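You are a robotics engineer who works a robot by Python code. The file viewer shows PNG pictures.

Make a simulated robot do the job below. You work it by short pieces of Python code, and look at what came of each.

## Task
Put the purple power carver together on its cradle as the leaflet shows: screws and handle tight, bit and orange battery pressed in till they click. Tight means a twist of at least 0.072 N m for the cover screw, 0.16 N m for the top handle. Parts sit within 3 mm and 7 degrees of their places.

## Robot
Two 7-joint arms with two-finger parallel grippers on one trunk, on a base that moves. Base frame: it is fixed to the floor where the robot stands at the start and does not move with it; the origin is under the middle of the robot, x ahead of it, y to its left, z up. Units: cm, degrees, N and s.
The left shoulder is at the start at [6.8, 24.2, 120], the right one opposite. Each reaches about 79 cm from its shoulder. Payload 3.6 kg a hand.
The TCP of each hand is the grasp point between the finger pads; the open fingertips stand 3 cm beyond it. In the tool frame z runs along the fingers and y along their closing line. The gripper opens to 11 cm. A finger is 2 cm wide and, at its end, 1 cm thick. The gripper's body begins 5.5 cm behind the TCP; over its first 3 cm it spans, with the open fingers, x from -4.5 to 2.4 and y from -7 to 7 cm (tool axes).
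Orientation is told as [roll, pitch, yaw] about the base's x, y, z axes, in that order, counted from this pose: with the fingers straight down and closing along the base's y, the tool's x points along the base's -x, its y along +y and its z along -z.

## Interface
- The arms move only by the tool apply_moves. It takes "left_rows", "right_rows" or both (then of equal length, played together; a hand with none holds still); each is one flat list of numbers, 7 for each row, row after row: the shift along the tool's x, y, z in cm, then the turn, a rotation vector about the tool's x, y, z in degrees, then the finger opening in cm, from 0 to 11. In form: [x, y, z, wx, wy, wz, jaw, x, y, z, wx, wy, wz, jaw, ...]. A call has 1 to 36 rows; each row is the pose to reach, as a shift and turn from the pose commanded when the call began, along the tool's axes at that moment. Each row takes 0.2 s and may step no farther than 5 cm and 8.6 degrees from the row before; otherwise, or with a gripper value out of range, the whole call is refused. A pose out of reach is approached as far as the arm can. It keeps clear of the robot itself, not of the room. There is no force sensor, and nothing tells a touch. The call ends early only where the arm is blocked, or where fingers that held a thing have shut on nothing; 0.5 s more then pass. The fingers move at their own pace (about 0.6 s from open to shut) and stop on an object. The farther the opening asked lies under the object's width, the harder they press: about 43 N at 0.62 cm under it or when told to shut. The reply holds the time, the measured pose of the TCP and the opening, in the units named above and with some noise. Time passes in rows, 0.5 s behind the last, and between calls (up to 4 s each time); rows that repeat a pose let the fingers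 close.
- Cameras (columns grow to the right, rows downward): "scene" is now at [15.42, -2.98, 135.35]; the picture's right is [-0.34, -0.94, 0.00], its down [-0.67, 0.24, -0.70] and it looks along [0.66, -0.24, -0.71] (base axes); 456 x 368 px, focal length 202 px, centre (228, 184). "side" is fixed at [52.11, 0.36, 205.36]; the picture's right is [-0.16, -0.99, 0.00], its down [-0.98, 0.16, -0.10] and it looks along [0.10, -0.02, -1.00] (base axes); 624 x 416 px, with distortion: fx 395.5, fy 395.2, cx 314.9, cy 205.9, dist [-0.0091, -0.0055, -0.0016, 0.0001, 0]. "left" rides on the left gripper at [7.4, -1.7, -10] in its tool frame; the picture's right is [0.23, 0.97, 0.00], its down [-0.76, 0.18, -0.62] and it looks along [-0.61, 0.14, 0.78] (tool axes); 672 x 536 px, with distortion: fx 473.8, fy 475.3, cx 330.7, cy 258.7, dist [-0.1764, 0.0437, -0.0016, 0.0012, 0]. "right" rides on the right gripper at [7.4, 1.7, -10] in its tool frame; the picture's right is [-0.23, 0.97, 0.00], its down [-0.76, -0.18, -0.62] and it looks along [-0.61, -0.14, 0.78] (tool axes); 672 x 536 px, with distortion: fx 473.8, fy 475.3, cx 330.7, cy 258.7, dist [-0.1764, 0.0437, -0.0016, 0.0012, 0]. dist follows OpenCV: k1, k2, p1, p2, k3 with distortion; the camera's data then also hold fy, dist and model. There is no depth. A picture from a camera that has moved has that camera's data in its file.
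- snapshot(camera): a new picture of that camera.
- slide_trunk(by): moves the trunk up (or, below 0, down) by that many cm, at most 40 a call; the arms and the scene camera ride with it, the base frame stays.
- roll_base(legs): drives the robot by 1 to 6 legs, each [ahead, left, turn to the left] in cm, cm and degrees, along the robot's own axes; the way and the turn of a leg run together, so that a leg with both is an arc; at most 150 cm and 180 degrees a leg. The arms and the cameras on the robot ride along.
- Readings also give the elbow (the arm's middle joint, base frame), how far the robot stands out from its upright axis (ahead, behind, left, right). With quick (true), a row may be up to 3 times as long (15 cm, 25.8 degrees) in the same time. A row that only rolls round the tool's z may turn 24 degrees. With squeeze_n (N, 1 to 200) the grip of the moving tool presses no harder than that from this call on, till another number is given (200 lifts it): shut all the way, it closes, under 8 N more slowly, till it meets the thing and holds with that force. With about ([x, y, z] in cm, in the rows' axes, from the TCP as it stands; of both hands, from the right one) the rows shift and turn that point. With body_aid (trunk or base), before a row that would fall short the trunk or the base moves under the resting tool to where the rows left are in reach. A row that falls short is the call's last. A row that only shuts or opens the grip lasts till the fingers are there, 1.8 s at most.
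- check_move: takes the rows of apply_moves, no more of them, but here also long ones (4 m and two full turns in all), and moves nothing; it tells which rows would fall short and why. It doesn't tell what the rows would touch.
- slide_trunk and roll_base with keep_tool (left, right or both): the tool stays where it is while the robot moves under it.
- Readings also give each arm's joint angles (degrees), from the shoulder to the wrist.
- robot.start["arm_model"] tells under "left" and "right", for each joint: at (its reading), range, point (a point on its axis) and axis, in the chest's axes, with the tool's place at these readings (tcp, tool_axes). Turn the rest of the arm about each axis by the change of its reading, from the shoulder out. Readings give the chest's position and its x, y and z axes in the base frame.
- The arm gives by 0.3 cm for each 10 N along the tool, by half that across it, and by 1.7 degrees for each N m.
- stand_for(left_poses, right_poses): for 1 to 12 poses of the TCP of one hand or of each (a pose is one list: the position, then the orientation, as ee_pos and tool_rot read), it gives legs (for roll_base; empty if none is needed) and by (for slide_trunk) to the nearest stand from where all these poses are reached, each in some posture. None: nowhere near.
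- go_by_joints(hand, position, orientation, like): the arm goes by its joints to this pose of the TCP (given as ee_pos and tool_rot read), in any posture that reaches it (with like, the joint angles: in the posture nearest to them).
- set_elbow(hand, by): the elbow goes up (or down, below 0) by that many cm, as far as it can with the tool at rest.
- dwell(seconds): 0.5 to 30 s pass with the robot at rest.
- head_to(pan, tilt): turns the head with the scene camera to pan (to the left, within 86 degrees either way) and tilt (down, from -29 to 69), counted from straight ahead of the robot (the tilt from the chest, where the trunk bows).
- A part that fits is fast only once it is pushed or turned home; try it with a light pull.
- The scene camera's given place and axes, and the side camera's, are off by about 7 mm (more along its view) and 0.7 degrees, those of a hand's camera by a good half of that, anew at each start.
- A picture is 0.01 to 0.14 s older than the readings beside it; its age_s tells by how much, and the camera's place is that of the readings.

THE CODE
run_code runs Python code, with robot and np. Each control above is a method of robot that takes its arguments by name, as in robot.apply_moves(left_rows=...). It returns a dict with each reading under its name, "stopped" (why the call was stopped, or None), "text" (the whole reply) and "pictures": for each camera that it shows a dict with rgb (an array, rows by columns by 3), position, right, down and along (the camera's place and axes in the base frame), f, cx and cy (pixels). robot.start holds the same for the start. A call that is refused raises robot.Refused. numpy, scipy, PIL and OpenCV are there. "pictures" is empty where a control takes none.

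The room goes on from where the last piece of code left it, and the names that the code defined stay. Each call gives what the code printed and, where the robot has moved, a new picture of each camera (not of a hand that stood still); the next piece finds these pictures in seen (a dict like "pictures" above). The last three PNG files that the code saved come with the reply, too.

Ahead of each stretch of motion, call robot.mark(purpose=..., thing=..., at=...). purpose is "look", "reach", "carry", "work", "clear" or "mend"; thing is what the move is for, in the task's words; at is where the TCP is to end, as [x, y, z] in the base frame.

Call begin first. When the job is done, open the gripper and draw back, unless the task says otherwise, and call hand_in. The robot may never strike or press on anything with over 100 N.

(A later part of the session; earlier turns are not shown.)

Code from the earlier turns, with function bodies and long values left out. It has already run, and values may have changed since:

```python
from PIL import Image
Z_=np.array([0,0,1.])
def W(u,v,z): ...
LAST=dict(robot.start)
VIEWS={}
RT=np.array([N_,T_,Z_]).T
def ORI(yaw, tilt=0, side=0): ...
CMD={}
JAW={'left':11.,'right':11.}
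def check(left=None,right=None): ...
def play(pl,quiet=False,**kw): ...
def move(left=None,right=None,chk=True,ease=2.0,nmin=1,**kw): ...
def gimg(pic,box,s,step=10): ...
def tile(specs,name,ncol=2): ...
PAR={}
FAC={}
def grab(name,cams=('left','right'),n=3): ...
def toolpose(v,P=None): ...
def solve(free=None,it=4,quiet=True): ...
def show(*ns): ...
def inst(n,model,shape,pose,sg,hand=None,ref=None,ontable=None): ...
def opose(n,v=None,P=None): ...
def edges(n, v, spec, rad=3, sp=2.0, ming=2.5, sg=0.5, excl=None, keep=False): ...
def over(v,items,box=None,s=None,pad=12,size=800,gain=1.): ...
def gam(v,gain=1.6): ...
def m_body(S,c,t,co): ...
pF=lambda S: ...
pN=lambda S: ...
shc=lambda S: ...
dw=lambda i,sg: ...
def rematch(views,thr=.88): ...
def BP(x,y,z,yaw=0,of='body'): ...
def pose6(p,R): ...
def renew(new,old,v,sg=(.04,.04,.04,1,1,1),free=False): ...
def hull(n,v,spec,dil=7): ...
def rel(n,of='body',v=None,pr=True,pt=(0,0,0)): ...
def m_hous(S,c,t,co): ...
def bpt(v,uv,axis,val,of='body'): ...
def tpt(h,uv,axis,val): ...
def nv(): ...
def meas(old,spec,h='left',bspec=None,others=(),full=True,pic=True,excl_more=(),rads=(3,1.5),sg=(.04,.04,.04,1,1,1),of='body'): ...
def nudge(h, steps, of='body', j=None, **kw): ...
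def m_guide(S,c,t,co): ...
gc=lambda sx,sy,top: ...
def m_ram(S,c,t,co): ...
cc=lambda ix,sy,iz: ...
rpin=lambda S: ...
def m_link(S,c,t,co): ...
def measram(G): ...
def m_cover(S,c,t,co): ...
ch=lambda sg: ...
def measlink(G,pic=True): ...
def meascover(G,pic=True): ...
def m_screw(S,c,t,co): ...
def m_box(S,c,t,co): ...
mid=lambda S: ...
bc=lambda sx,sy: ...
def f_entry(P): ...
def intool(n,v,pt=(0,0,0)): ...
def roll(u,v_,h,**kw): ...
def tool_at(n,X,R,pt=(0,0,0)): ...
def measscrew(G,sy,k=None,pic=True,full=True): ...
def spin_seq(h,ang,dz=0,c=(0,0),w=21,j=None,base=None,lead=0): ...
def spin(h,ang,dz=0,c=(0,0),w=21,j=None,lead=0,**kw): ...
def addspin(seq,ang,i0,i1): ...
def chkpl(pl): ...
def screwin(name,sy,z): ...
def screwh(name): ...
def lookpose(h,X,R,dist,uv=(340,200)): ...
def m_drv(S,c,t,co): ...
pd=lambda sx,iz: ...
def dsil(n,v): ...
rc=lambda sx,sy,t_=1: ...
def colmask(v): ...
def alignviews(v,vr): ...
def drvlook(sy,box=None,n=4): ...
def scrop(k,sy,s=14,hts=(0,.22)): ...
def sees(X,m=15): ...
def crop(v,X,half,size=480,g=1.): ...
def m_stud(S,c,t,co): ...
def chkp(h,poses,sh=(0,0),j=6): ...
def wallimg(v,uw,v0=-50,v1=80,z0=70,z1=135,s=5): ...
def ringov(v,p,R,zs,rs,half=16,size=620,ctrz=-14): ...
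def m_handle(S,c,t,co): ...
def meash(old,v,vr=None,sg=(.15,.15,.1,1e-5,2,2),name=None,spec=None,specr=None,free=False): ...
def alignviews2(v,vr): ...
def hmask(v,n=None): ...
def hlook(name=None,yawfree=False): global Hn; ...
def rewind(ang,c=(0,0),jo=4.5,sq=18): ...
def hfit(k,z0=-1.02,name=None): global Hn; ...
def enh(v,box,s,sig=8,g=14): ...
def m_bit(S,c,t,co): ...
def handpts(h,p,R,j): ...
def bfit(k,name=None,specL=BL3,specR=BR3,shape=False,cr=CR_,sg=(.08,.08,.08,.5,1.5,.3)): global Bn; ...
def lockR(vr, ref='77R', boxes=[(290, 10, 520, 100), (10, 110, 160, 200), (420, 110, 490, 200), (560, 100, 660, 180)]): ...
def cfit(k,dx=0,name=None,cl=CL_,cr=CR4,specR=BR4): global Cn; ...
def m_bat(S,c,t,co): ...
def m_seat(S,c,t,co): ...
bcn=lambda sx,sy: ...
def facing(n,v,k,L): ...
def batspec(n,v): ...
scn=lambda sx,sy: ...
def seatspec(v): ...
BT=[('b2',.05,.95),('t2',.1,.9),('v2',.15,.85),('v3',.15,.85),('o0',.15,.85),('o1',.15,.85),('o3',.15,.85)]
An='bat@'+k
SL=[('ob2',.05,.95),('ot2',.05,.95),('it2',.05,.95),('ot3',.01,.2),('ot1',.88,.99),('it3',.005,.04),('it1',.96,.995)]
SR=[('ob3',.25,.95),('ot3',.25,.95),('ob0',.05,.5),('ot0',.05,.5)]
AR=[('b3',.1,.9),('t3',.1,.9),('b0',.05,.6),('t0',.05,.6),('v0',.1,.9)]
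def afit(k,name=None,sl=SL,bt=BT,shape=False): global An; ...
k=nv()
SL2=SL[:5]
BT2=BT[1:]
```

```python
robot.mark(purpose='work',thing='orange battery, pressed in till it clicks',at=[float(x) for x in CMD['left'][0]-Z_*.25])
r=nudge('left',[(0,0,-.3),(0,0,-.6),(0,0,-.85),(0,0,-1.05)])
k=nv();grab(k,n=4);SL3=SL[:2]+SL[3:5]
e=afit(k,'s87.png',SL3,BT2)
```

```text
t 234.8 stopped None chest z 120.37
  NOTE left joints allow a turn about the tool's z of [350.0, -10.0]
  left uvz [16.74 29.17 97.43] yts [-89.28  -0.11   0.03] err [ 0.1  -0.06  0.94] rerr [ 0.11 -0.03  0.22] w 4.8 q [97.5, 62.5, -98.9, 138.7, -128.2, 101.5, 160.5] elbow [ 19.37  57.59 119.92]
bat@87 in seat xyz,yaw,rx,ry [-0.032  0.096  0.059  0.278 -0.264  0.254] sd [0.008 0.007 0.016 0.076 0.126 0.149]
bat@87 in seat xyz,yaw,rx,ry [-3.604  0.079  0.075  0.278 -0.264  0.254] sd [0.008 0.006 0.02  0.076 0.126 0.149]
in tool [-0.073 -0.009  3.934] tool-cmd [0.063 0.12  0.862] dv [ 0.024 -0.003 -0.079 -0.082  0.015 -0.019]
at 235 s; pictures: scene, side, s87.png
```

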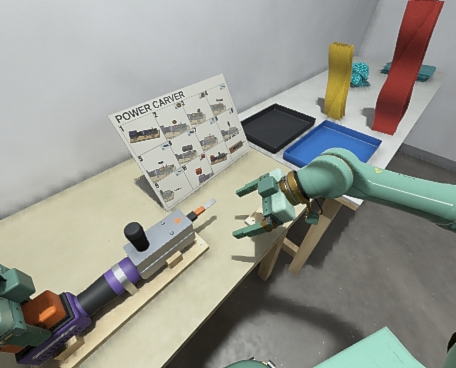

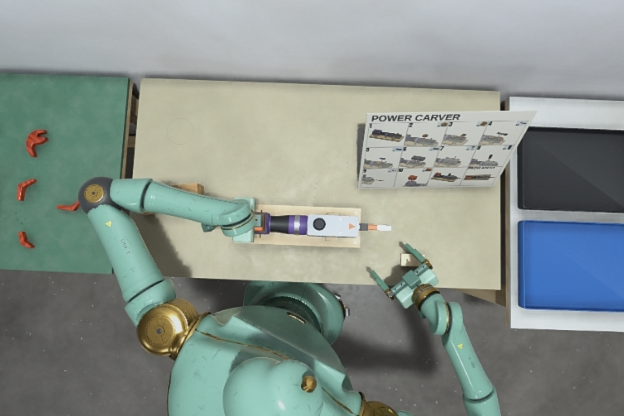

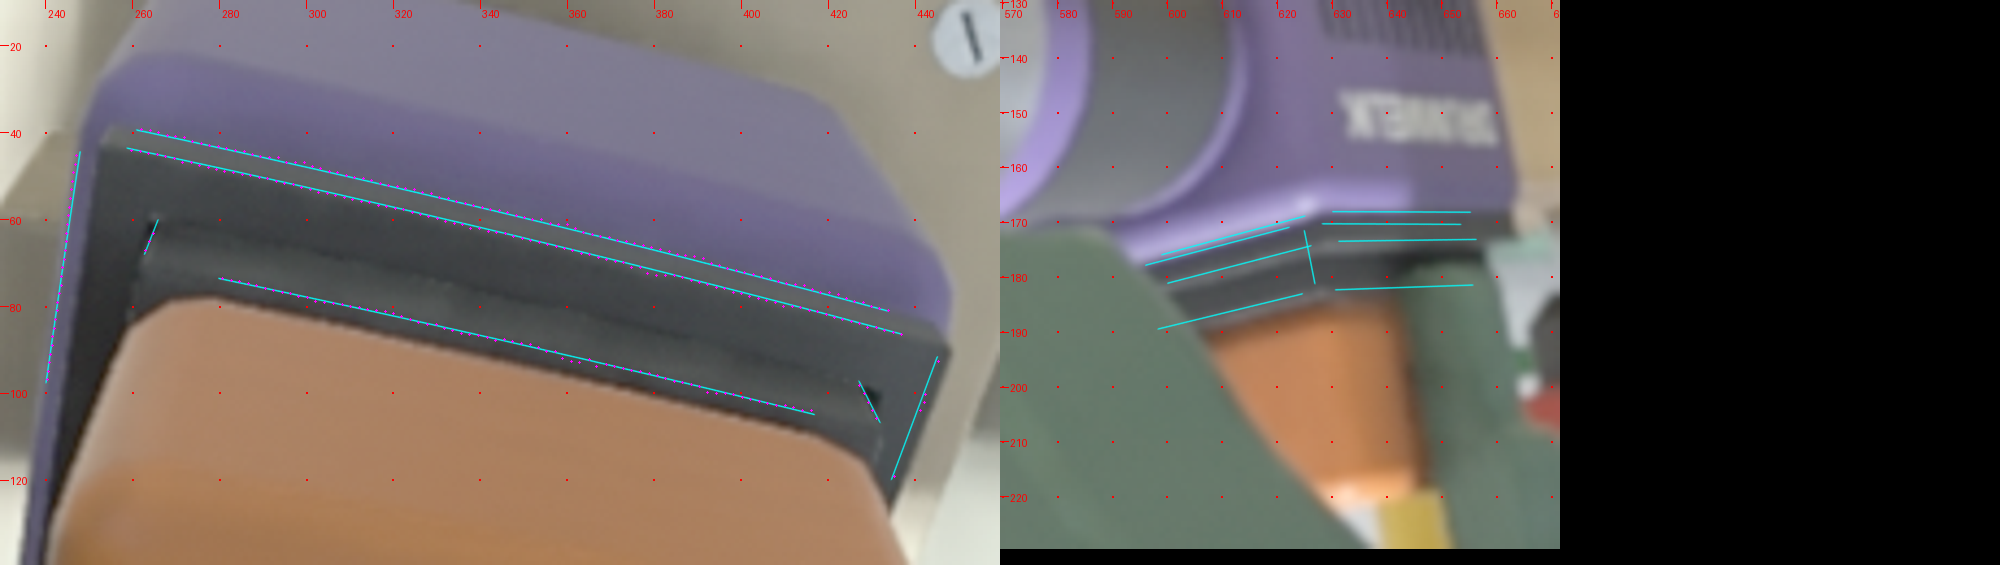

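```python
def reinit(v,ref,dz=0):
    for key in [q_ for q_ in FAC if len(q_)==3 and q_[2]==v]: FAC.pop(key)
    PAR['dv_'+v][:]=0;p0=toolpose(v)[0];J=[]
    for i in range(3):
        PAR['dv_'+v][i]=1;J.append(toolpose(v)[0]-p0);PAR['dv_'+v][i]=0
    a=opose('bat@86',ref)[0]+Z_*dz-opose('bat@86',v)[0];PAR['dv_'+v][:3]=np.linalg.solve(np.array(J).T,a)
reinit('87L','86L',-.13);An='bat@86';e=afit('87',None,SL3,BT2)
robot.mark(purpose='work',thing='orange battery, checked with a light pull',at=[float(x) for x in CMD['left'][0]+Z_*1.3])
r=nudge('left',[(0,0,.4),(0,0,.8),(0,0,1.1),(0,0,1.3)])
k=nv();grab(k,n=4);reinit(k+'L','87L',0)
e=afit(k,'s88.png',SL3,BT2)
tile([gimg(gam(v,2.),(230,0,480,140),4) for v in('86L','87L',k+'L')],'s88b.png',1)
```

```text
bat@87 in seat xyz,yaw,rx,ry [-0.033 -0.011  0.086  0.272 -0.256  0.13 ] sd [0.007 0.007 0.012 0.076 0.125 0.148]
bat@87 in seat xyz,yaw,rx,ry [-3.605 -0.028  0.095  0.272 -0.256  0.13 ] sd [0.007 0.006 0.017 0.076 0.125 0.148]
in tool [-0.081 -0.007  3.942] tool-cmd [0.056 0.011 0.898] dv [-0.081  0.026 -0.043 -0.058  0.011 -0.014]
t 235.9 stopped None chest z 120.39
  NOTE left joints allow a turn about the tool's z of [340.0, -10.0]
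  left uvz [16.74 29.15 97.44] yts [-89.29  -0.12   0.02] err [ 0.1  -0.09 -0.35] rerr [ 0.12 -0.02  0.21] w 4.8 q [97.5, 62.6, -98.7, 139.2, -128.3, 101.8, 160.7] elbow [ 19.39  57.88 119.86]
bat@88 in seat xyz,yaw,rx,ry [-0.036 -0.01   0.093  0.308 -0.252  0.334] sd [0.007 0.007 0.012 0.078 0.124 0.147]
bat@88 in seat xyz,yaw,rx,ry [-3.608 -0.029  0.114  0.308 -0.252  0.334] sd [0.007 0.006 0.017 0.078 0.124 0.147]
in tool [-0.078 -0.008  3.938] tool-cmd [ 0.056  0.013 -0.399] dv [-0.077  0.049 -0.054 -0.062  0.018 -0.007]
at 236 s; pictures: scene, side, s88.png, s88b.png
```

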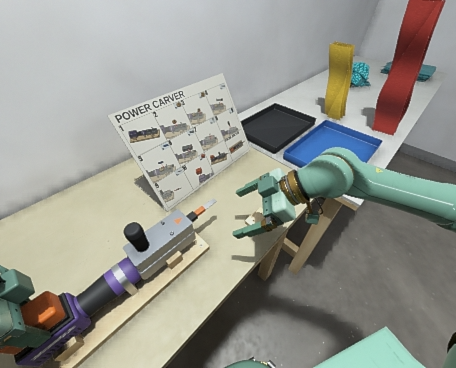

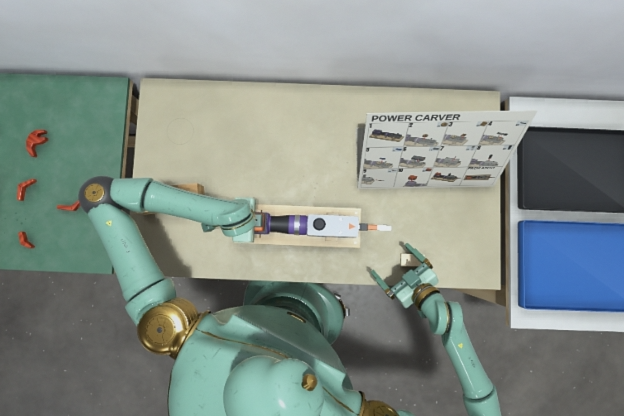

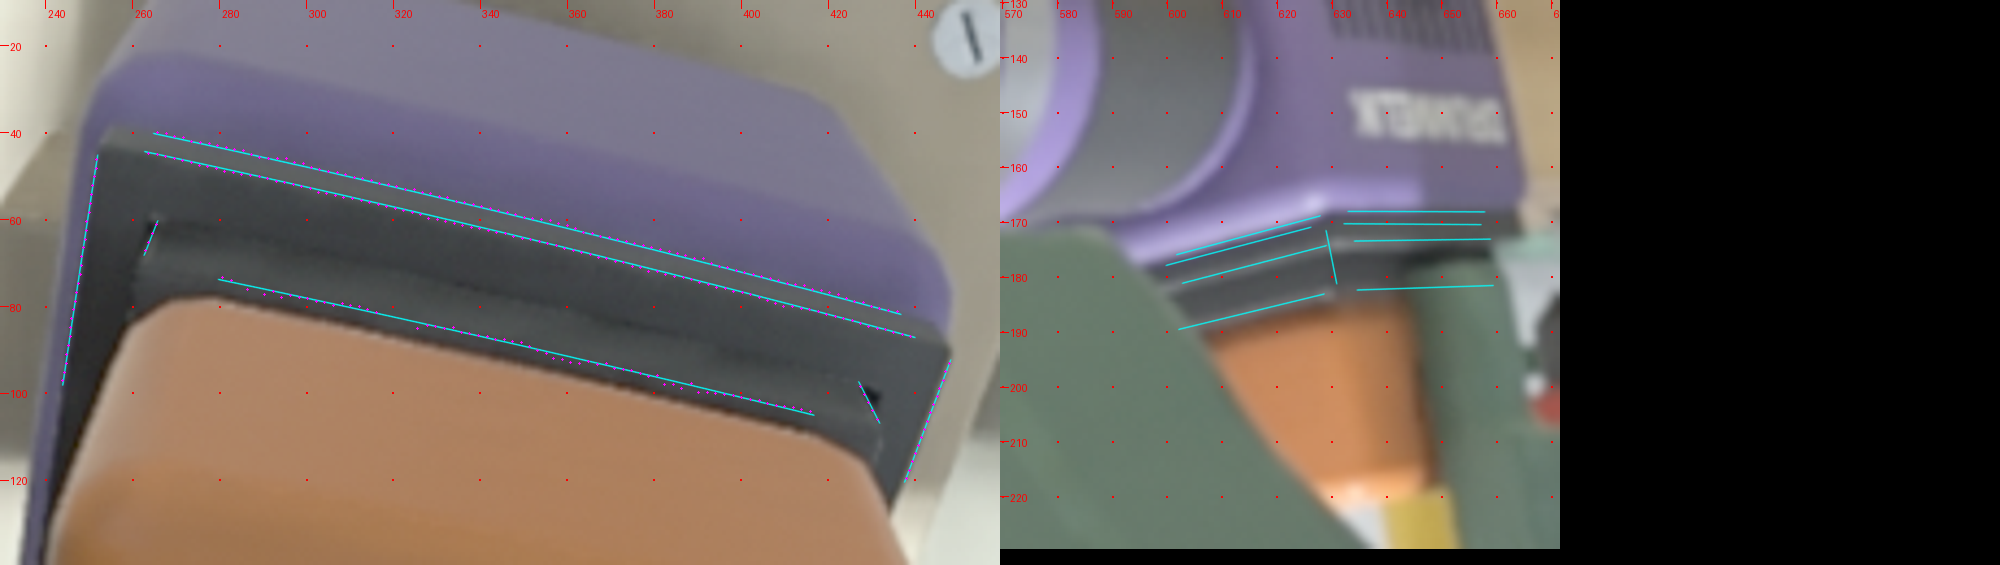

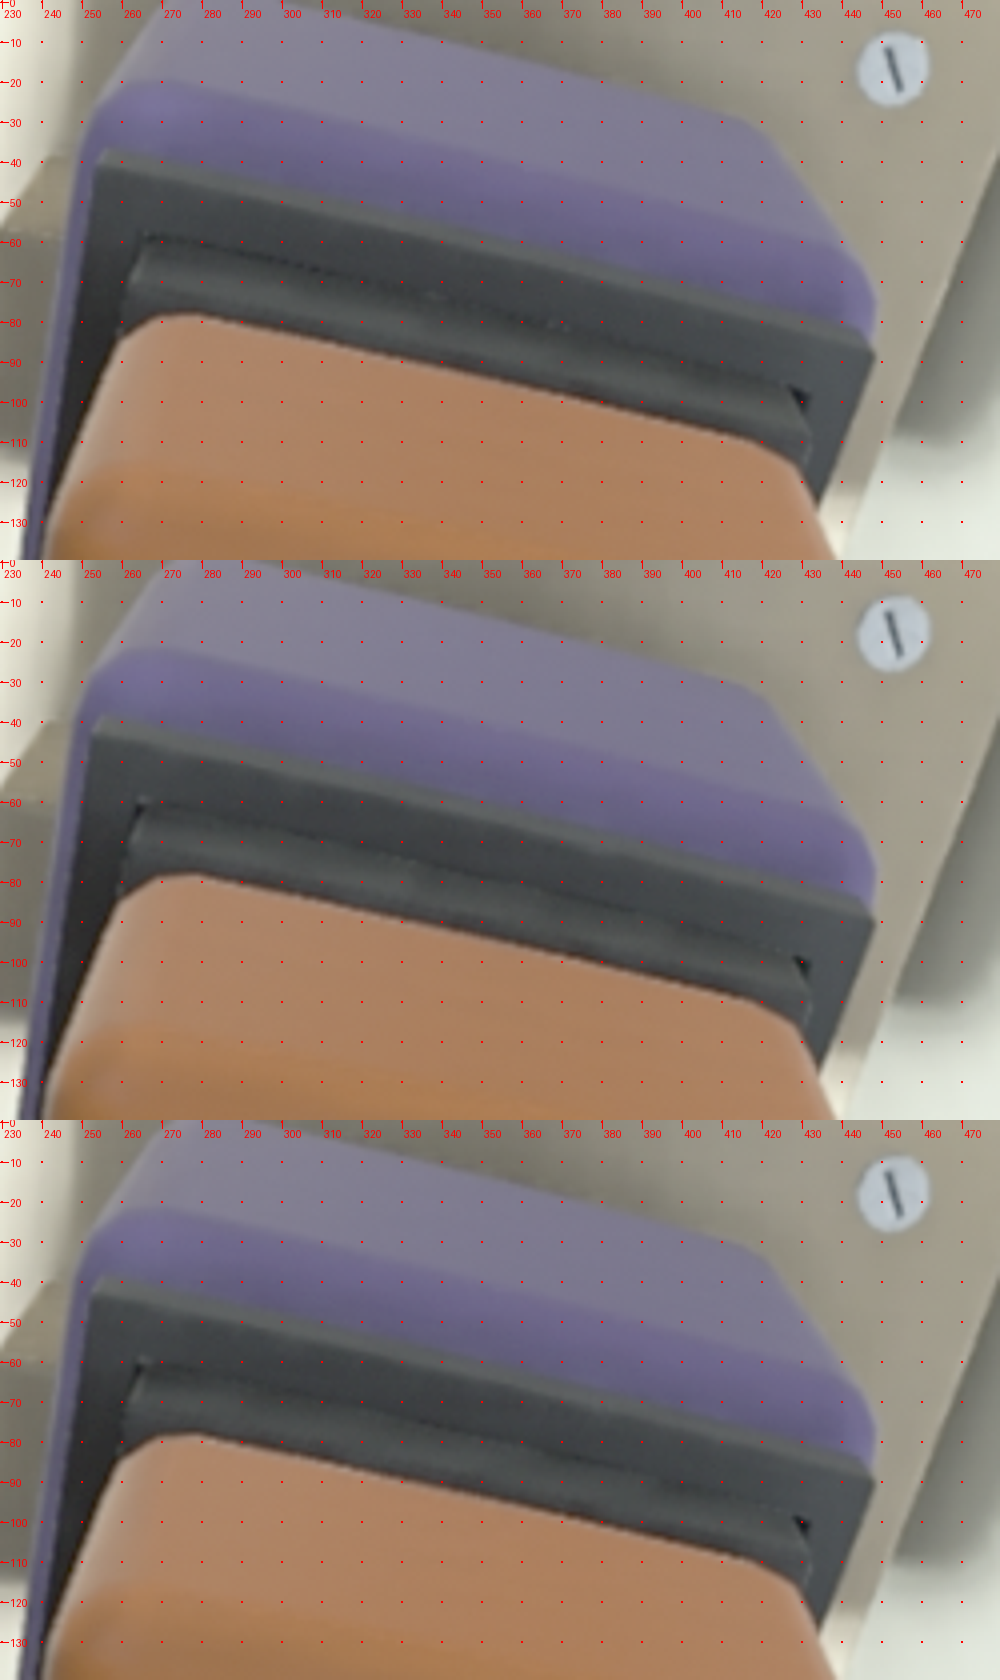

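```python
p0=CMD['left'][0];pr0,Rr0=CMD['right']
wl=[dict(p=p0+Z_*6,v=2.6,b=2),dict(p=W(18,31.5,113),R=ORI(265),j=11)]
wr=[dict(p=pr0+RT@np.array([-1.5,-6,7]))]
JAW['left']=7.5;ok=check(left=wl,right=wr);JAW['left']=0
assert ok
robot.mark(purpose='clear',thing='orange battery and the finished carver',at=[float(x) for x in W(18,31.5,113)])
r=play({'left':[(p0-Z_*.25,CMD['left'][1],7.5),(p0-Z_*.25,CMD['left'][1],7.5)]})
assert LAST['left_width']>6.5
r=move(left=wl,right=wr,chk=False)
k=nv();grab(k,('left','right','scene','side'),n=5);print(k)
```

```text
check 7 rows: every row is in reach
t 236.6 stopped None chest z 120.38
  NOTE left joints allow a turn about the tool's z of [340.0, -10.0]
  left uvz [16.78 28.94 97.62] yts [-89.45  -0.03  -0.04] err [ 0.14 -0.3   0.08] rerr [0.03 0.04 0.05] w 7.51 q [97.6, 62.3, -98.4, 138.8, -128.0, 101.9, 160.5] elbow [ 19.29  57.5  119.62]
t 238.5 stopped None chest z 120.19
  NOTE left joints allow a turn about the tool's z of [310.0, -60.0]
  NOTE right joints allow a turn about the tool's z of [40.0, -310.0]
  left uvz [ 17.95  31.46 112.81] yts [-94.68  -0.07   0.24] err [-0.05 -0.04 -0.19] rerr [ 0.05 -0.25  0.32] w 10.96 q [121.1, 65.9, -89.1, 133.8, -110.6, 123.3, 136.9] elbow [ 17.6   59.98 126.39]
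  right uvz [  5.14 -17.13 104.5 ] yts [40.34 49.89 -0.28] err [ 0.12 -0.06  0.04] rerr [-0.06 -0.05 -0.09] w 10.78 q [33.8, 76.8, -26.7, 128.0, -94.6, 60.0, 136.1] elbow [-34.3  -33.07 113.81]
89
at 239 s; pictures: scene, right, left, side
```

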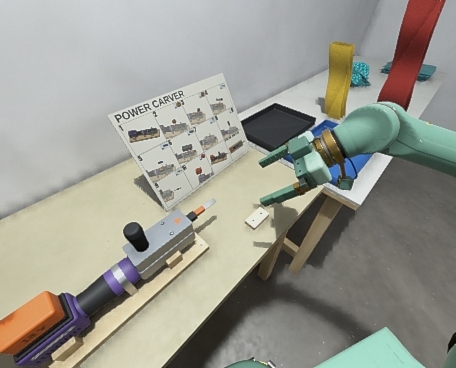

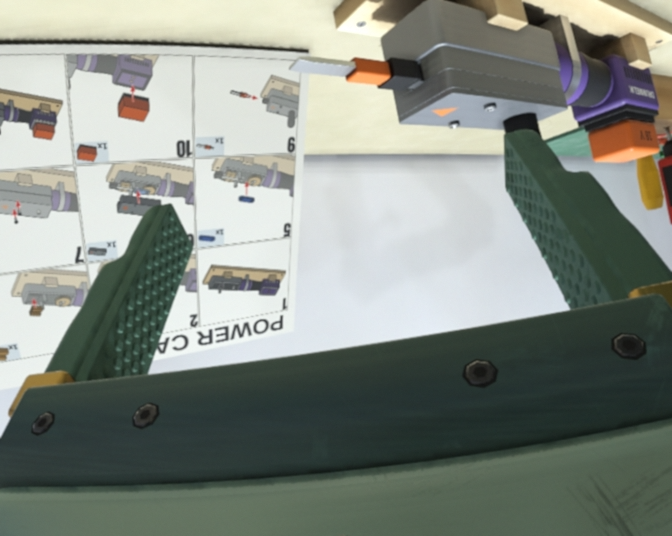

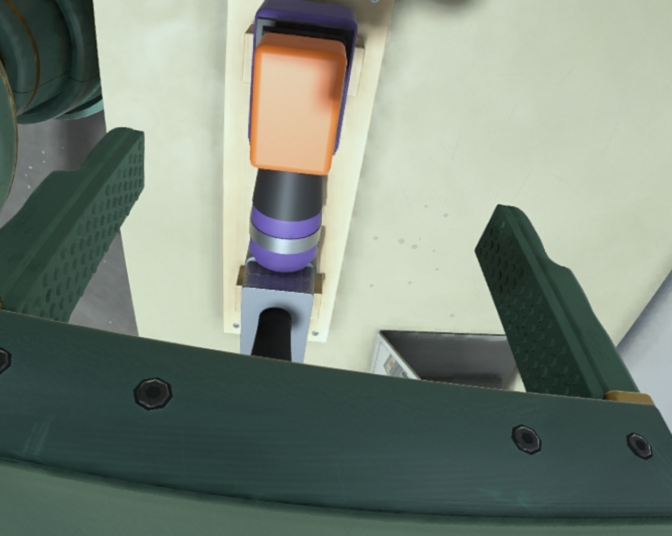

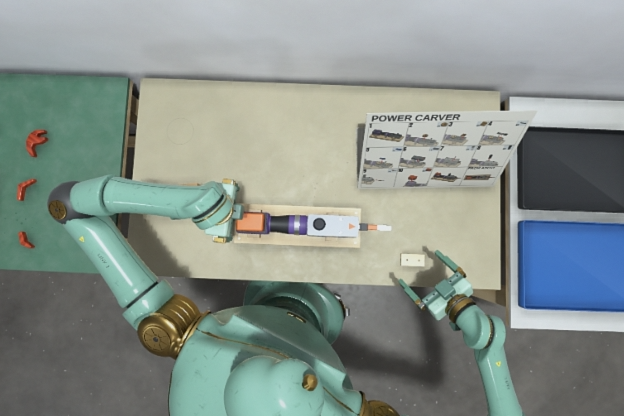

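```python
vr='89R';v='89L'
for rad in(2.5,1.3):
    edges('coverS',vr,[('t0',.15,.85),('t1',.05,.5),('t3',.1,.9)],rad=rad,ming=1.5);edges('seat',vr,[('ob3',.1,.9),('ob0',.1,.9)],rad=rad);edges('seat',v,SL3,rad=rad);edges('coverS',v,[('t2',.15,.85),('t1',.5,.95),('t3',.05,.5)],rad=rad);solve(['dv_'+vr,'dv_'+v])
renew('batF',An,'88L',(.1,.1,.1,.5,.5,.5),True)
for rad in(2.5,1.3):
    edges('batF',v,BT[4:],rad=rad);edges('batF',vr,[('o1',.15,.85),('o2',.15,.85),('t0',.1,.9),('t3',.1,.9)],rad=rad);edges('chuckF',vr,[('ct0',.1,.9),('ct1',.05,.5),('ct3',.15,.95),('cb3',.3,.95),('cv-',.1,.9)],rad=rad,ming=1.5);solve(['o_batF','o_chuckF'])
rel('batF','seat');S_=PAR['s_chuck'];rel('chuckF',pt=(S_[4],0,(S_[12]+S_[13])/2))
a=np.array(gimg(gam(vr,1.3),(280,0,672,230),4.4,1000))[::-1,::-1]
o=Image.new('RGB',(1880,1650));o.paste(Image.fromarray(a),(0,0));o.paste(Image.fromarray(VIEWS['0side']['rgb']).resize((936,624)),(0,1020));o.paste(Image.fromarray(VIEWS['89side']['rgb']).resize((936,624)),(940,1020));o.save('s89.png')
```

```text
batF in seat xyz,yaw,rx,ry [-0.098 -0.019  0.189  0.129 -0.247 -0.215] sd [0.01  0.019 0.008 0.11  0.279 0.167]
chuckF in body xyz,yaw,rx,ry [13.828  0.029  0.98   0.042  1.321  0.055] sd [0.035 0.033 0.02  0.099 0.265 0.186]
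at 239 s; pictures: s89.png
```

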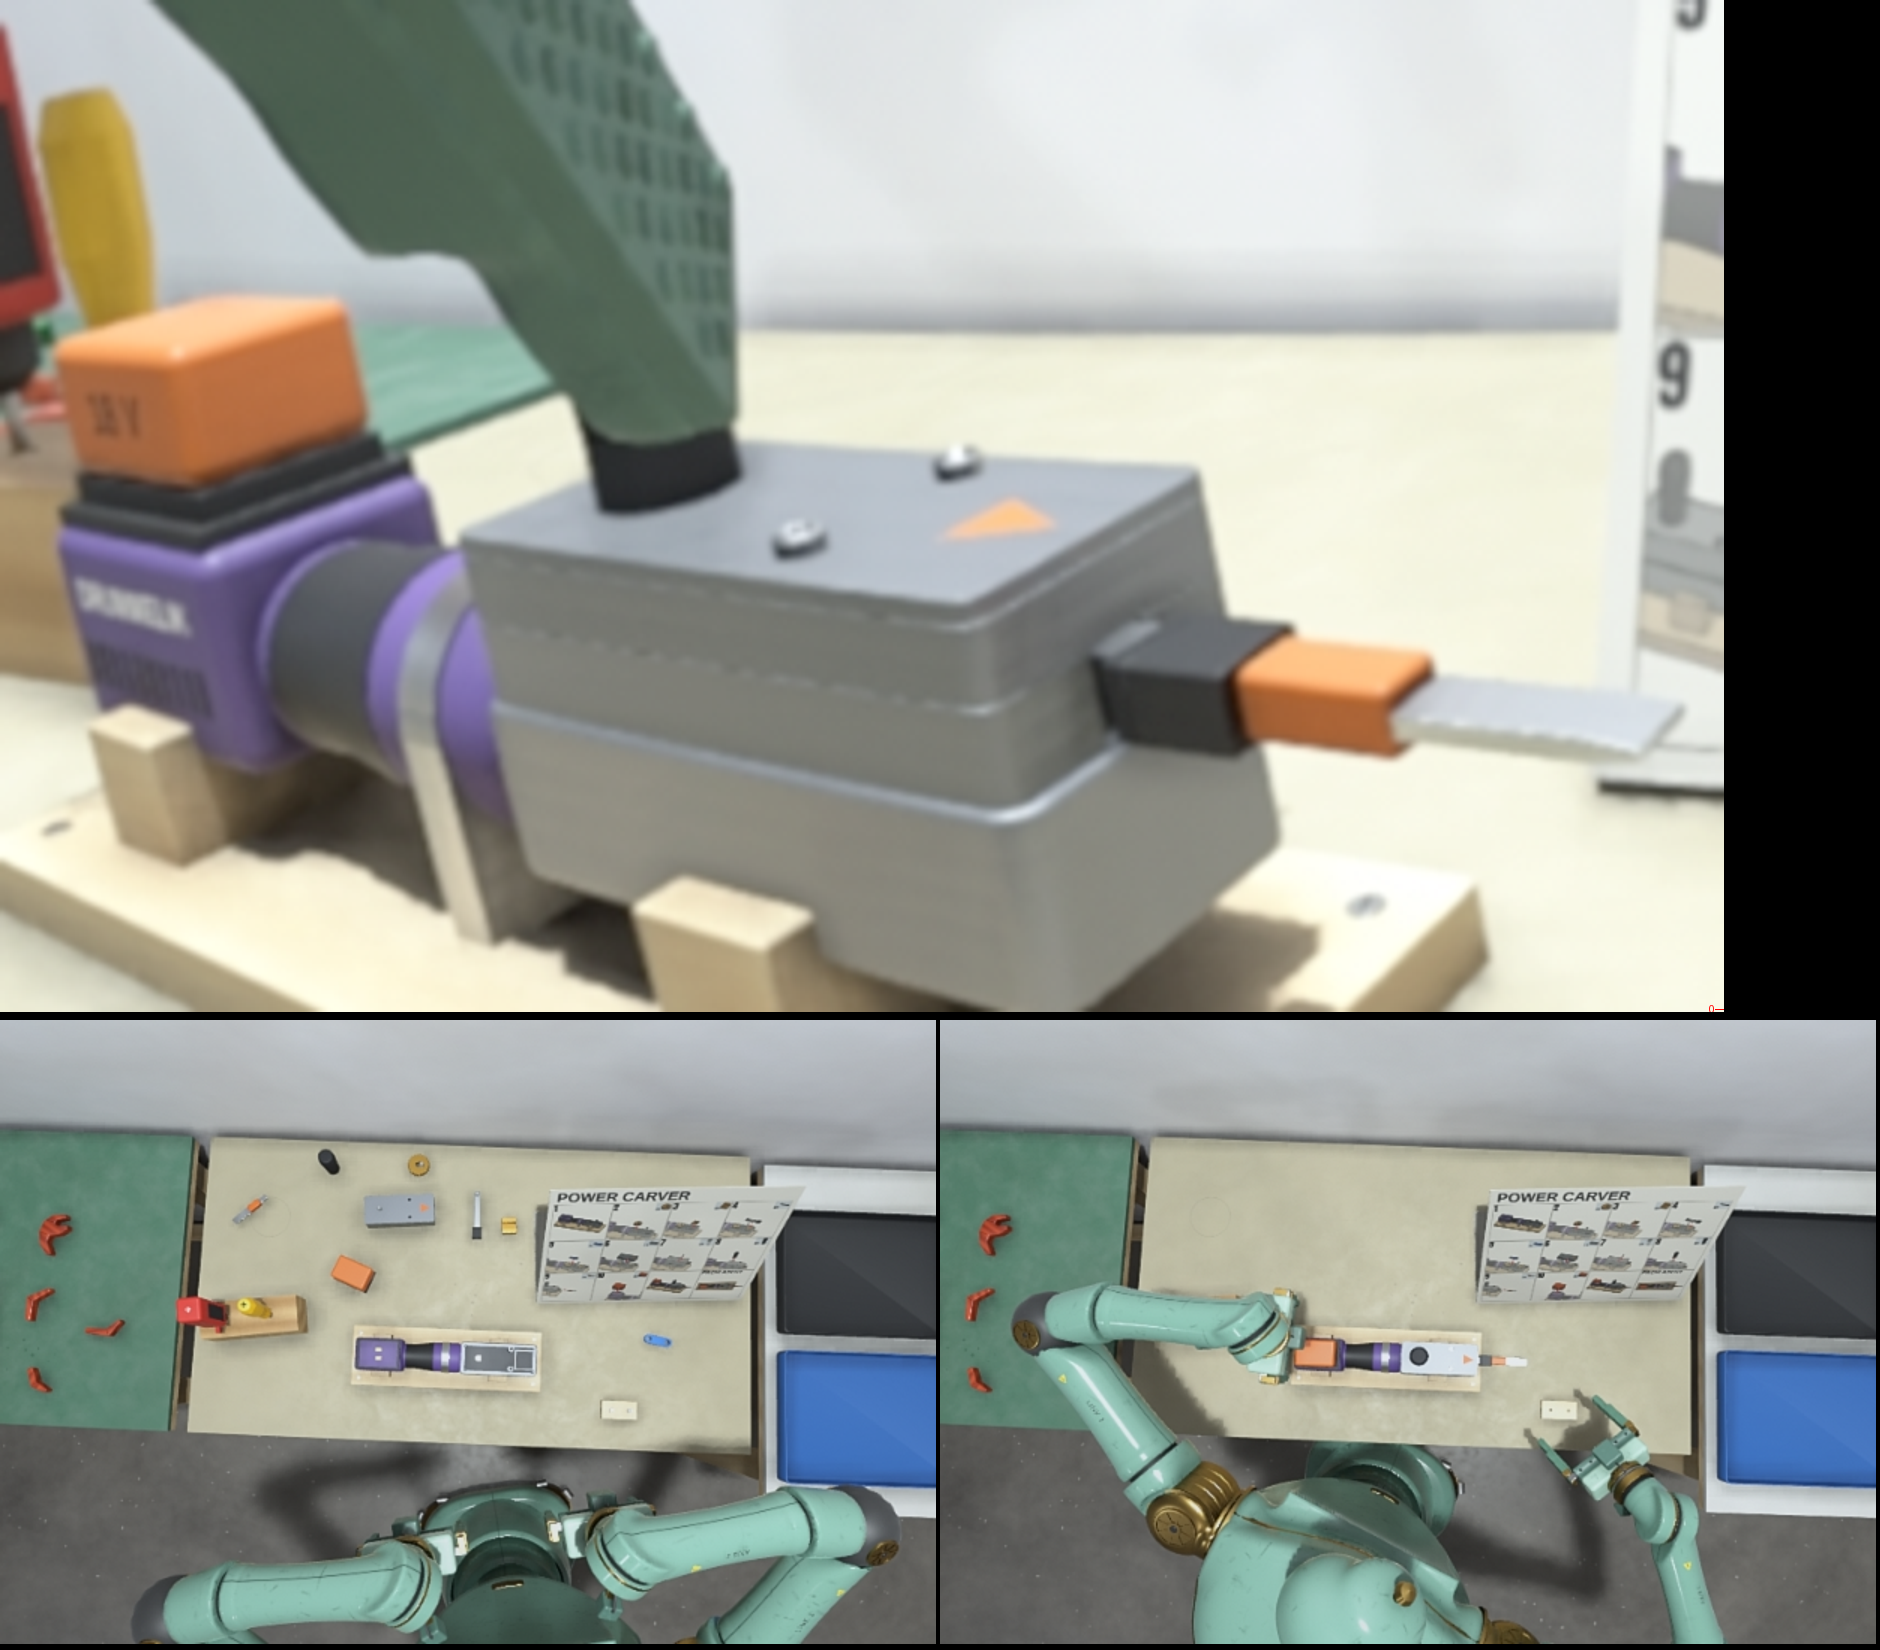

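```python
inst('bat0',m_bat,'s_bat',PAR['o_seat'],[.03,.03,.3,.1,1e-5,1e-5])
sp=[('t0',.1,.9),('t3',.1,.9),('v1',.6,.95),('v3',.6,.95)];ss_=[('ob3',.1,.9),('ob0',.1,.9),('ot3',.1,.9),('ot0',.1,.9)]
for key in [q_ for q_ in FAC if len(q_)==3 and q_[2]==vr and q_[1] in('coverS','batF','chuckF')]: FAC.pop(key)
for rad in(1.5,1.):
    edges('seat',vr,ss_,rad=rad,ming=1.5);solve(['dv_'+vr]);edges('bat0',vr,sp+[('o1',.15,.85),('o2',.15,.85)],rad=rad,ming=1.2);solve(['o_bat0'])
rel('bat0','seat')
PAR['o_bat0'][:]=PAR['o_seat']
tile([over(vr,[('bat0',sp+[('o1',.15,.85),('o2',.15,.85)]),('seat',ss_)],box=(565,90,672,170),size=950,gain=1.8),gimg(gam(vr,1.8),(565,90,672,170),950/107,1000)],'s89b.png')
```

```text
bat0 in seat xyz,yaw,rx,ry [ 0.026  0.02   0.053 -0.004 -0.     0.   ] sd [0.029 0.021 0.011 0.099 0.    0.   ]
at 239 s; pictures: s89b.png
```

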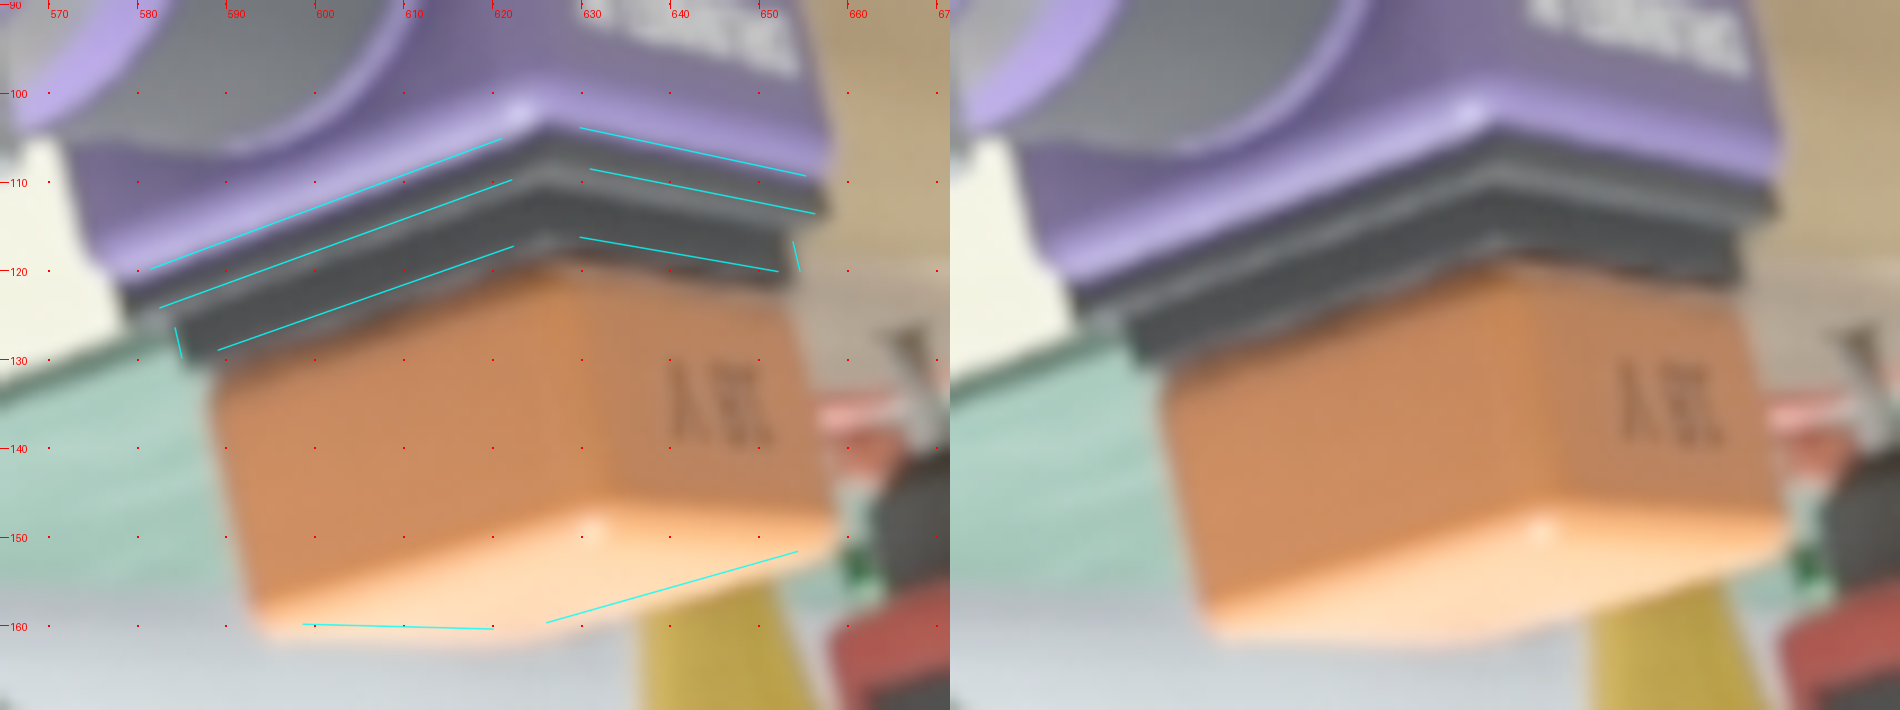

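Request:
hand_in()

```text
Handed in.
```

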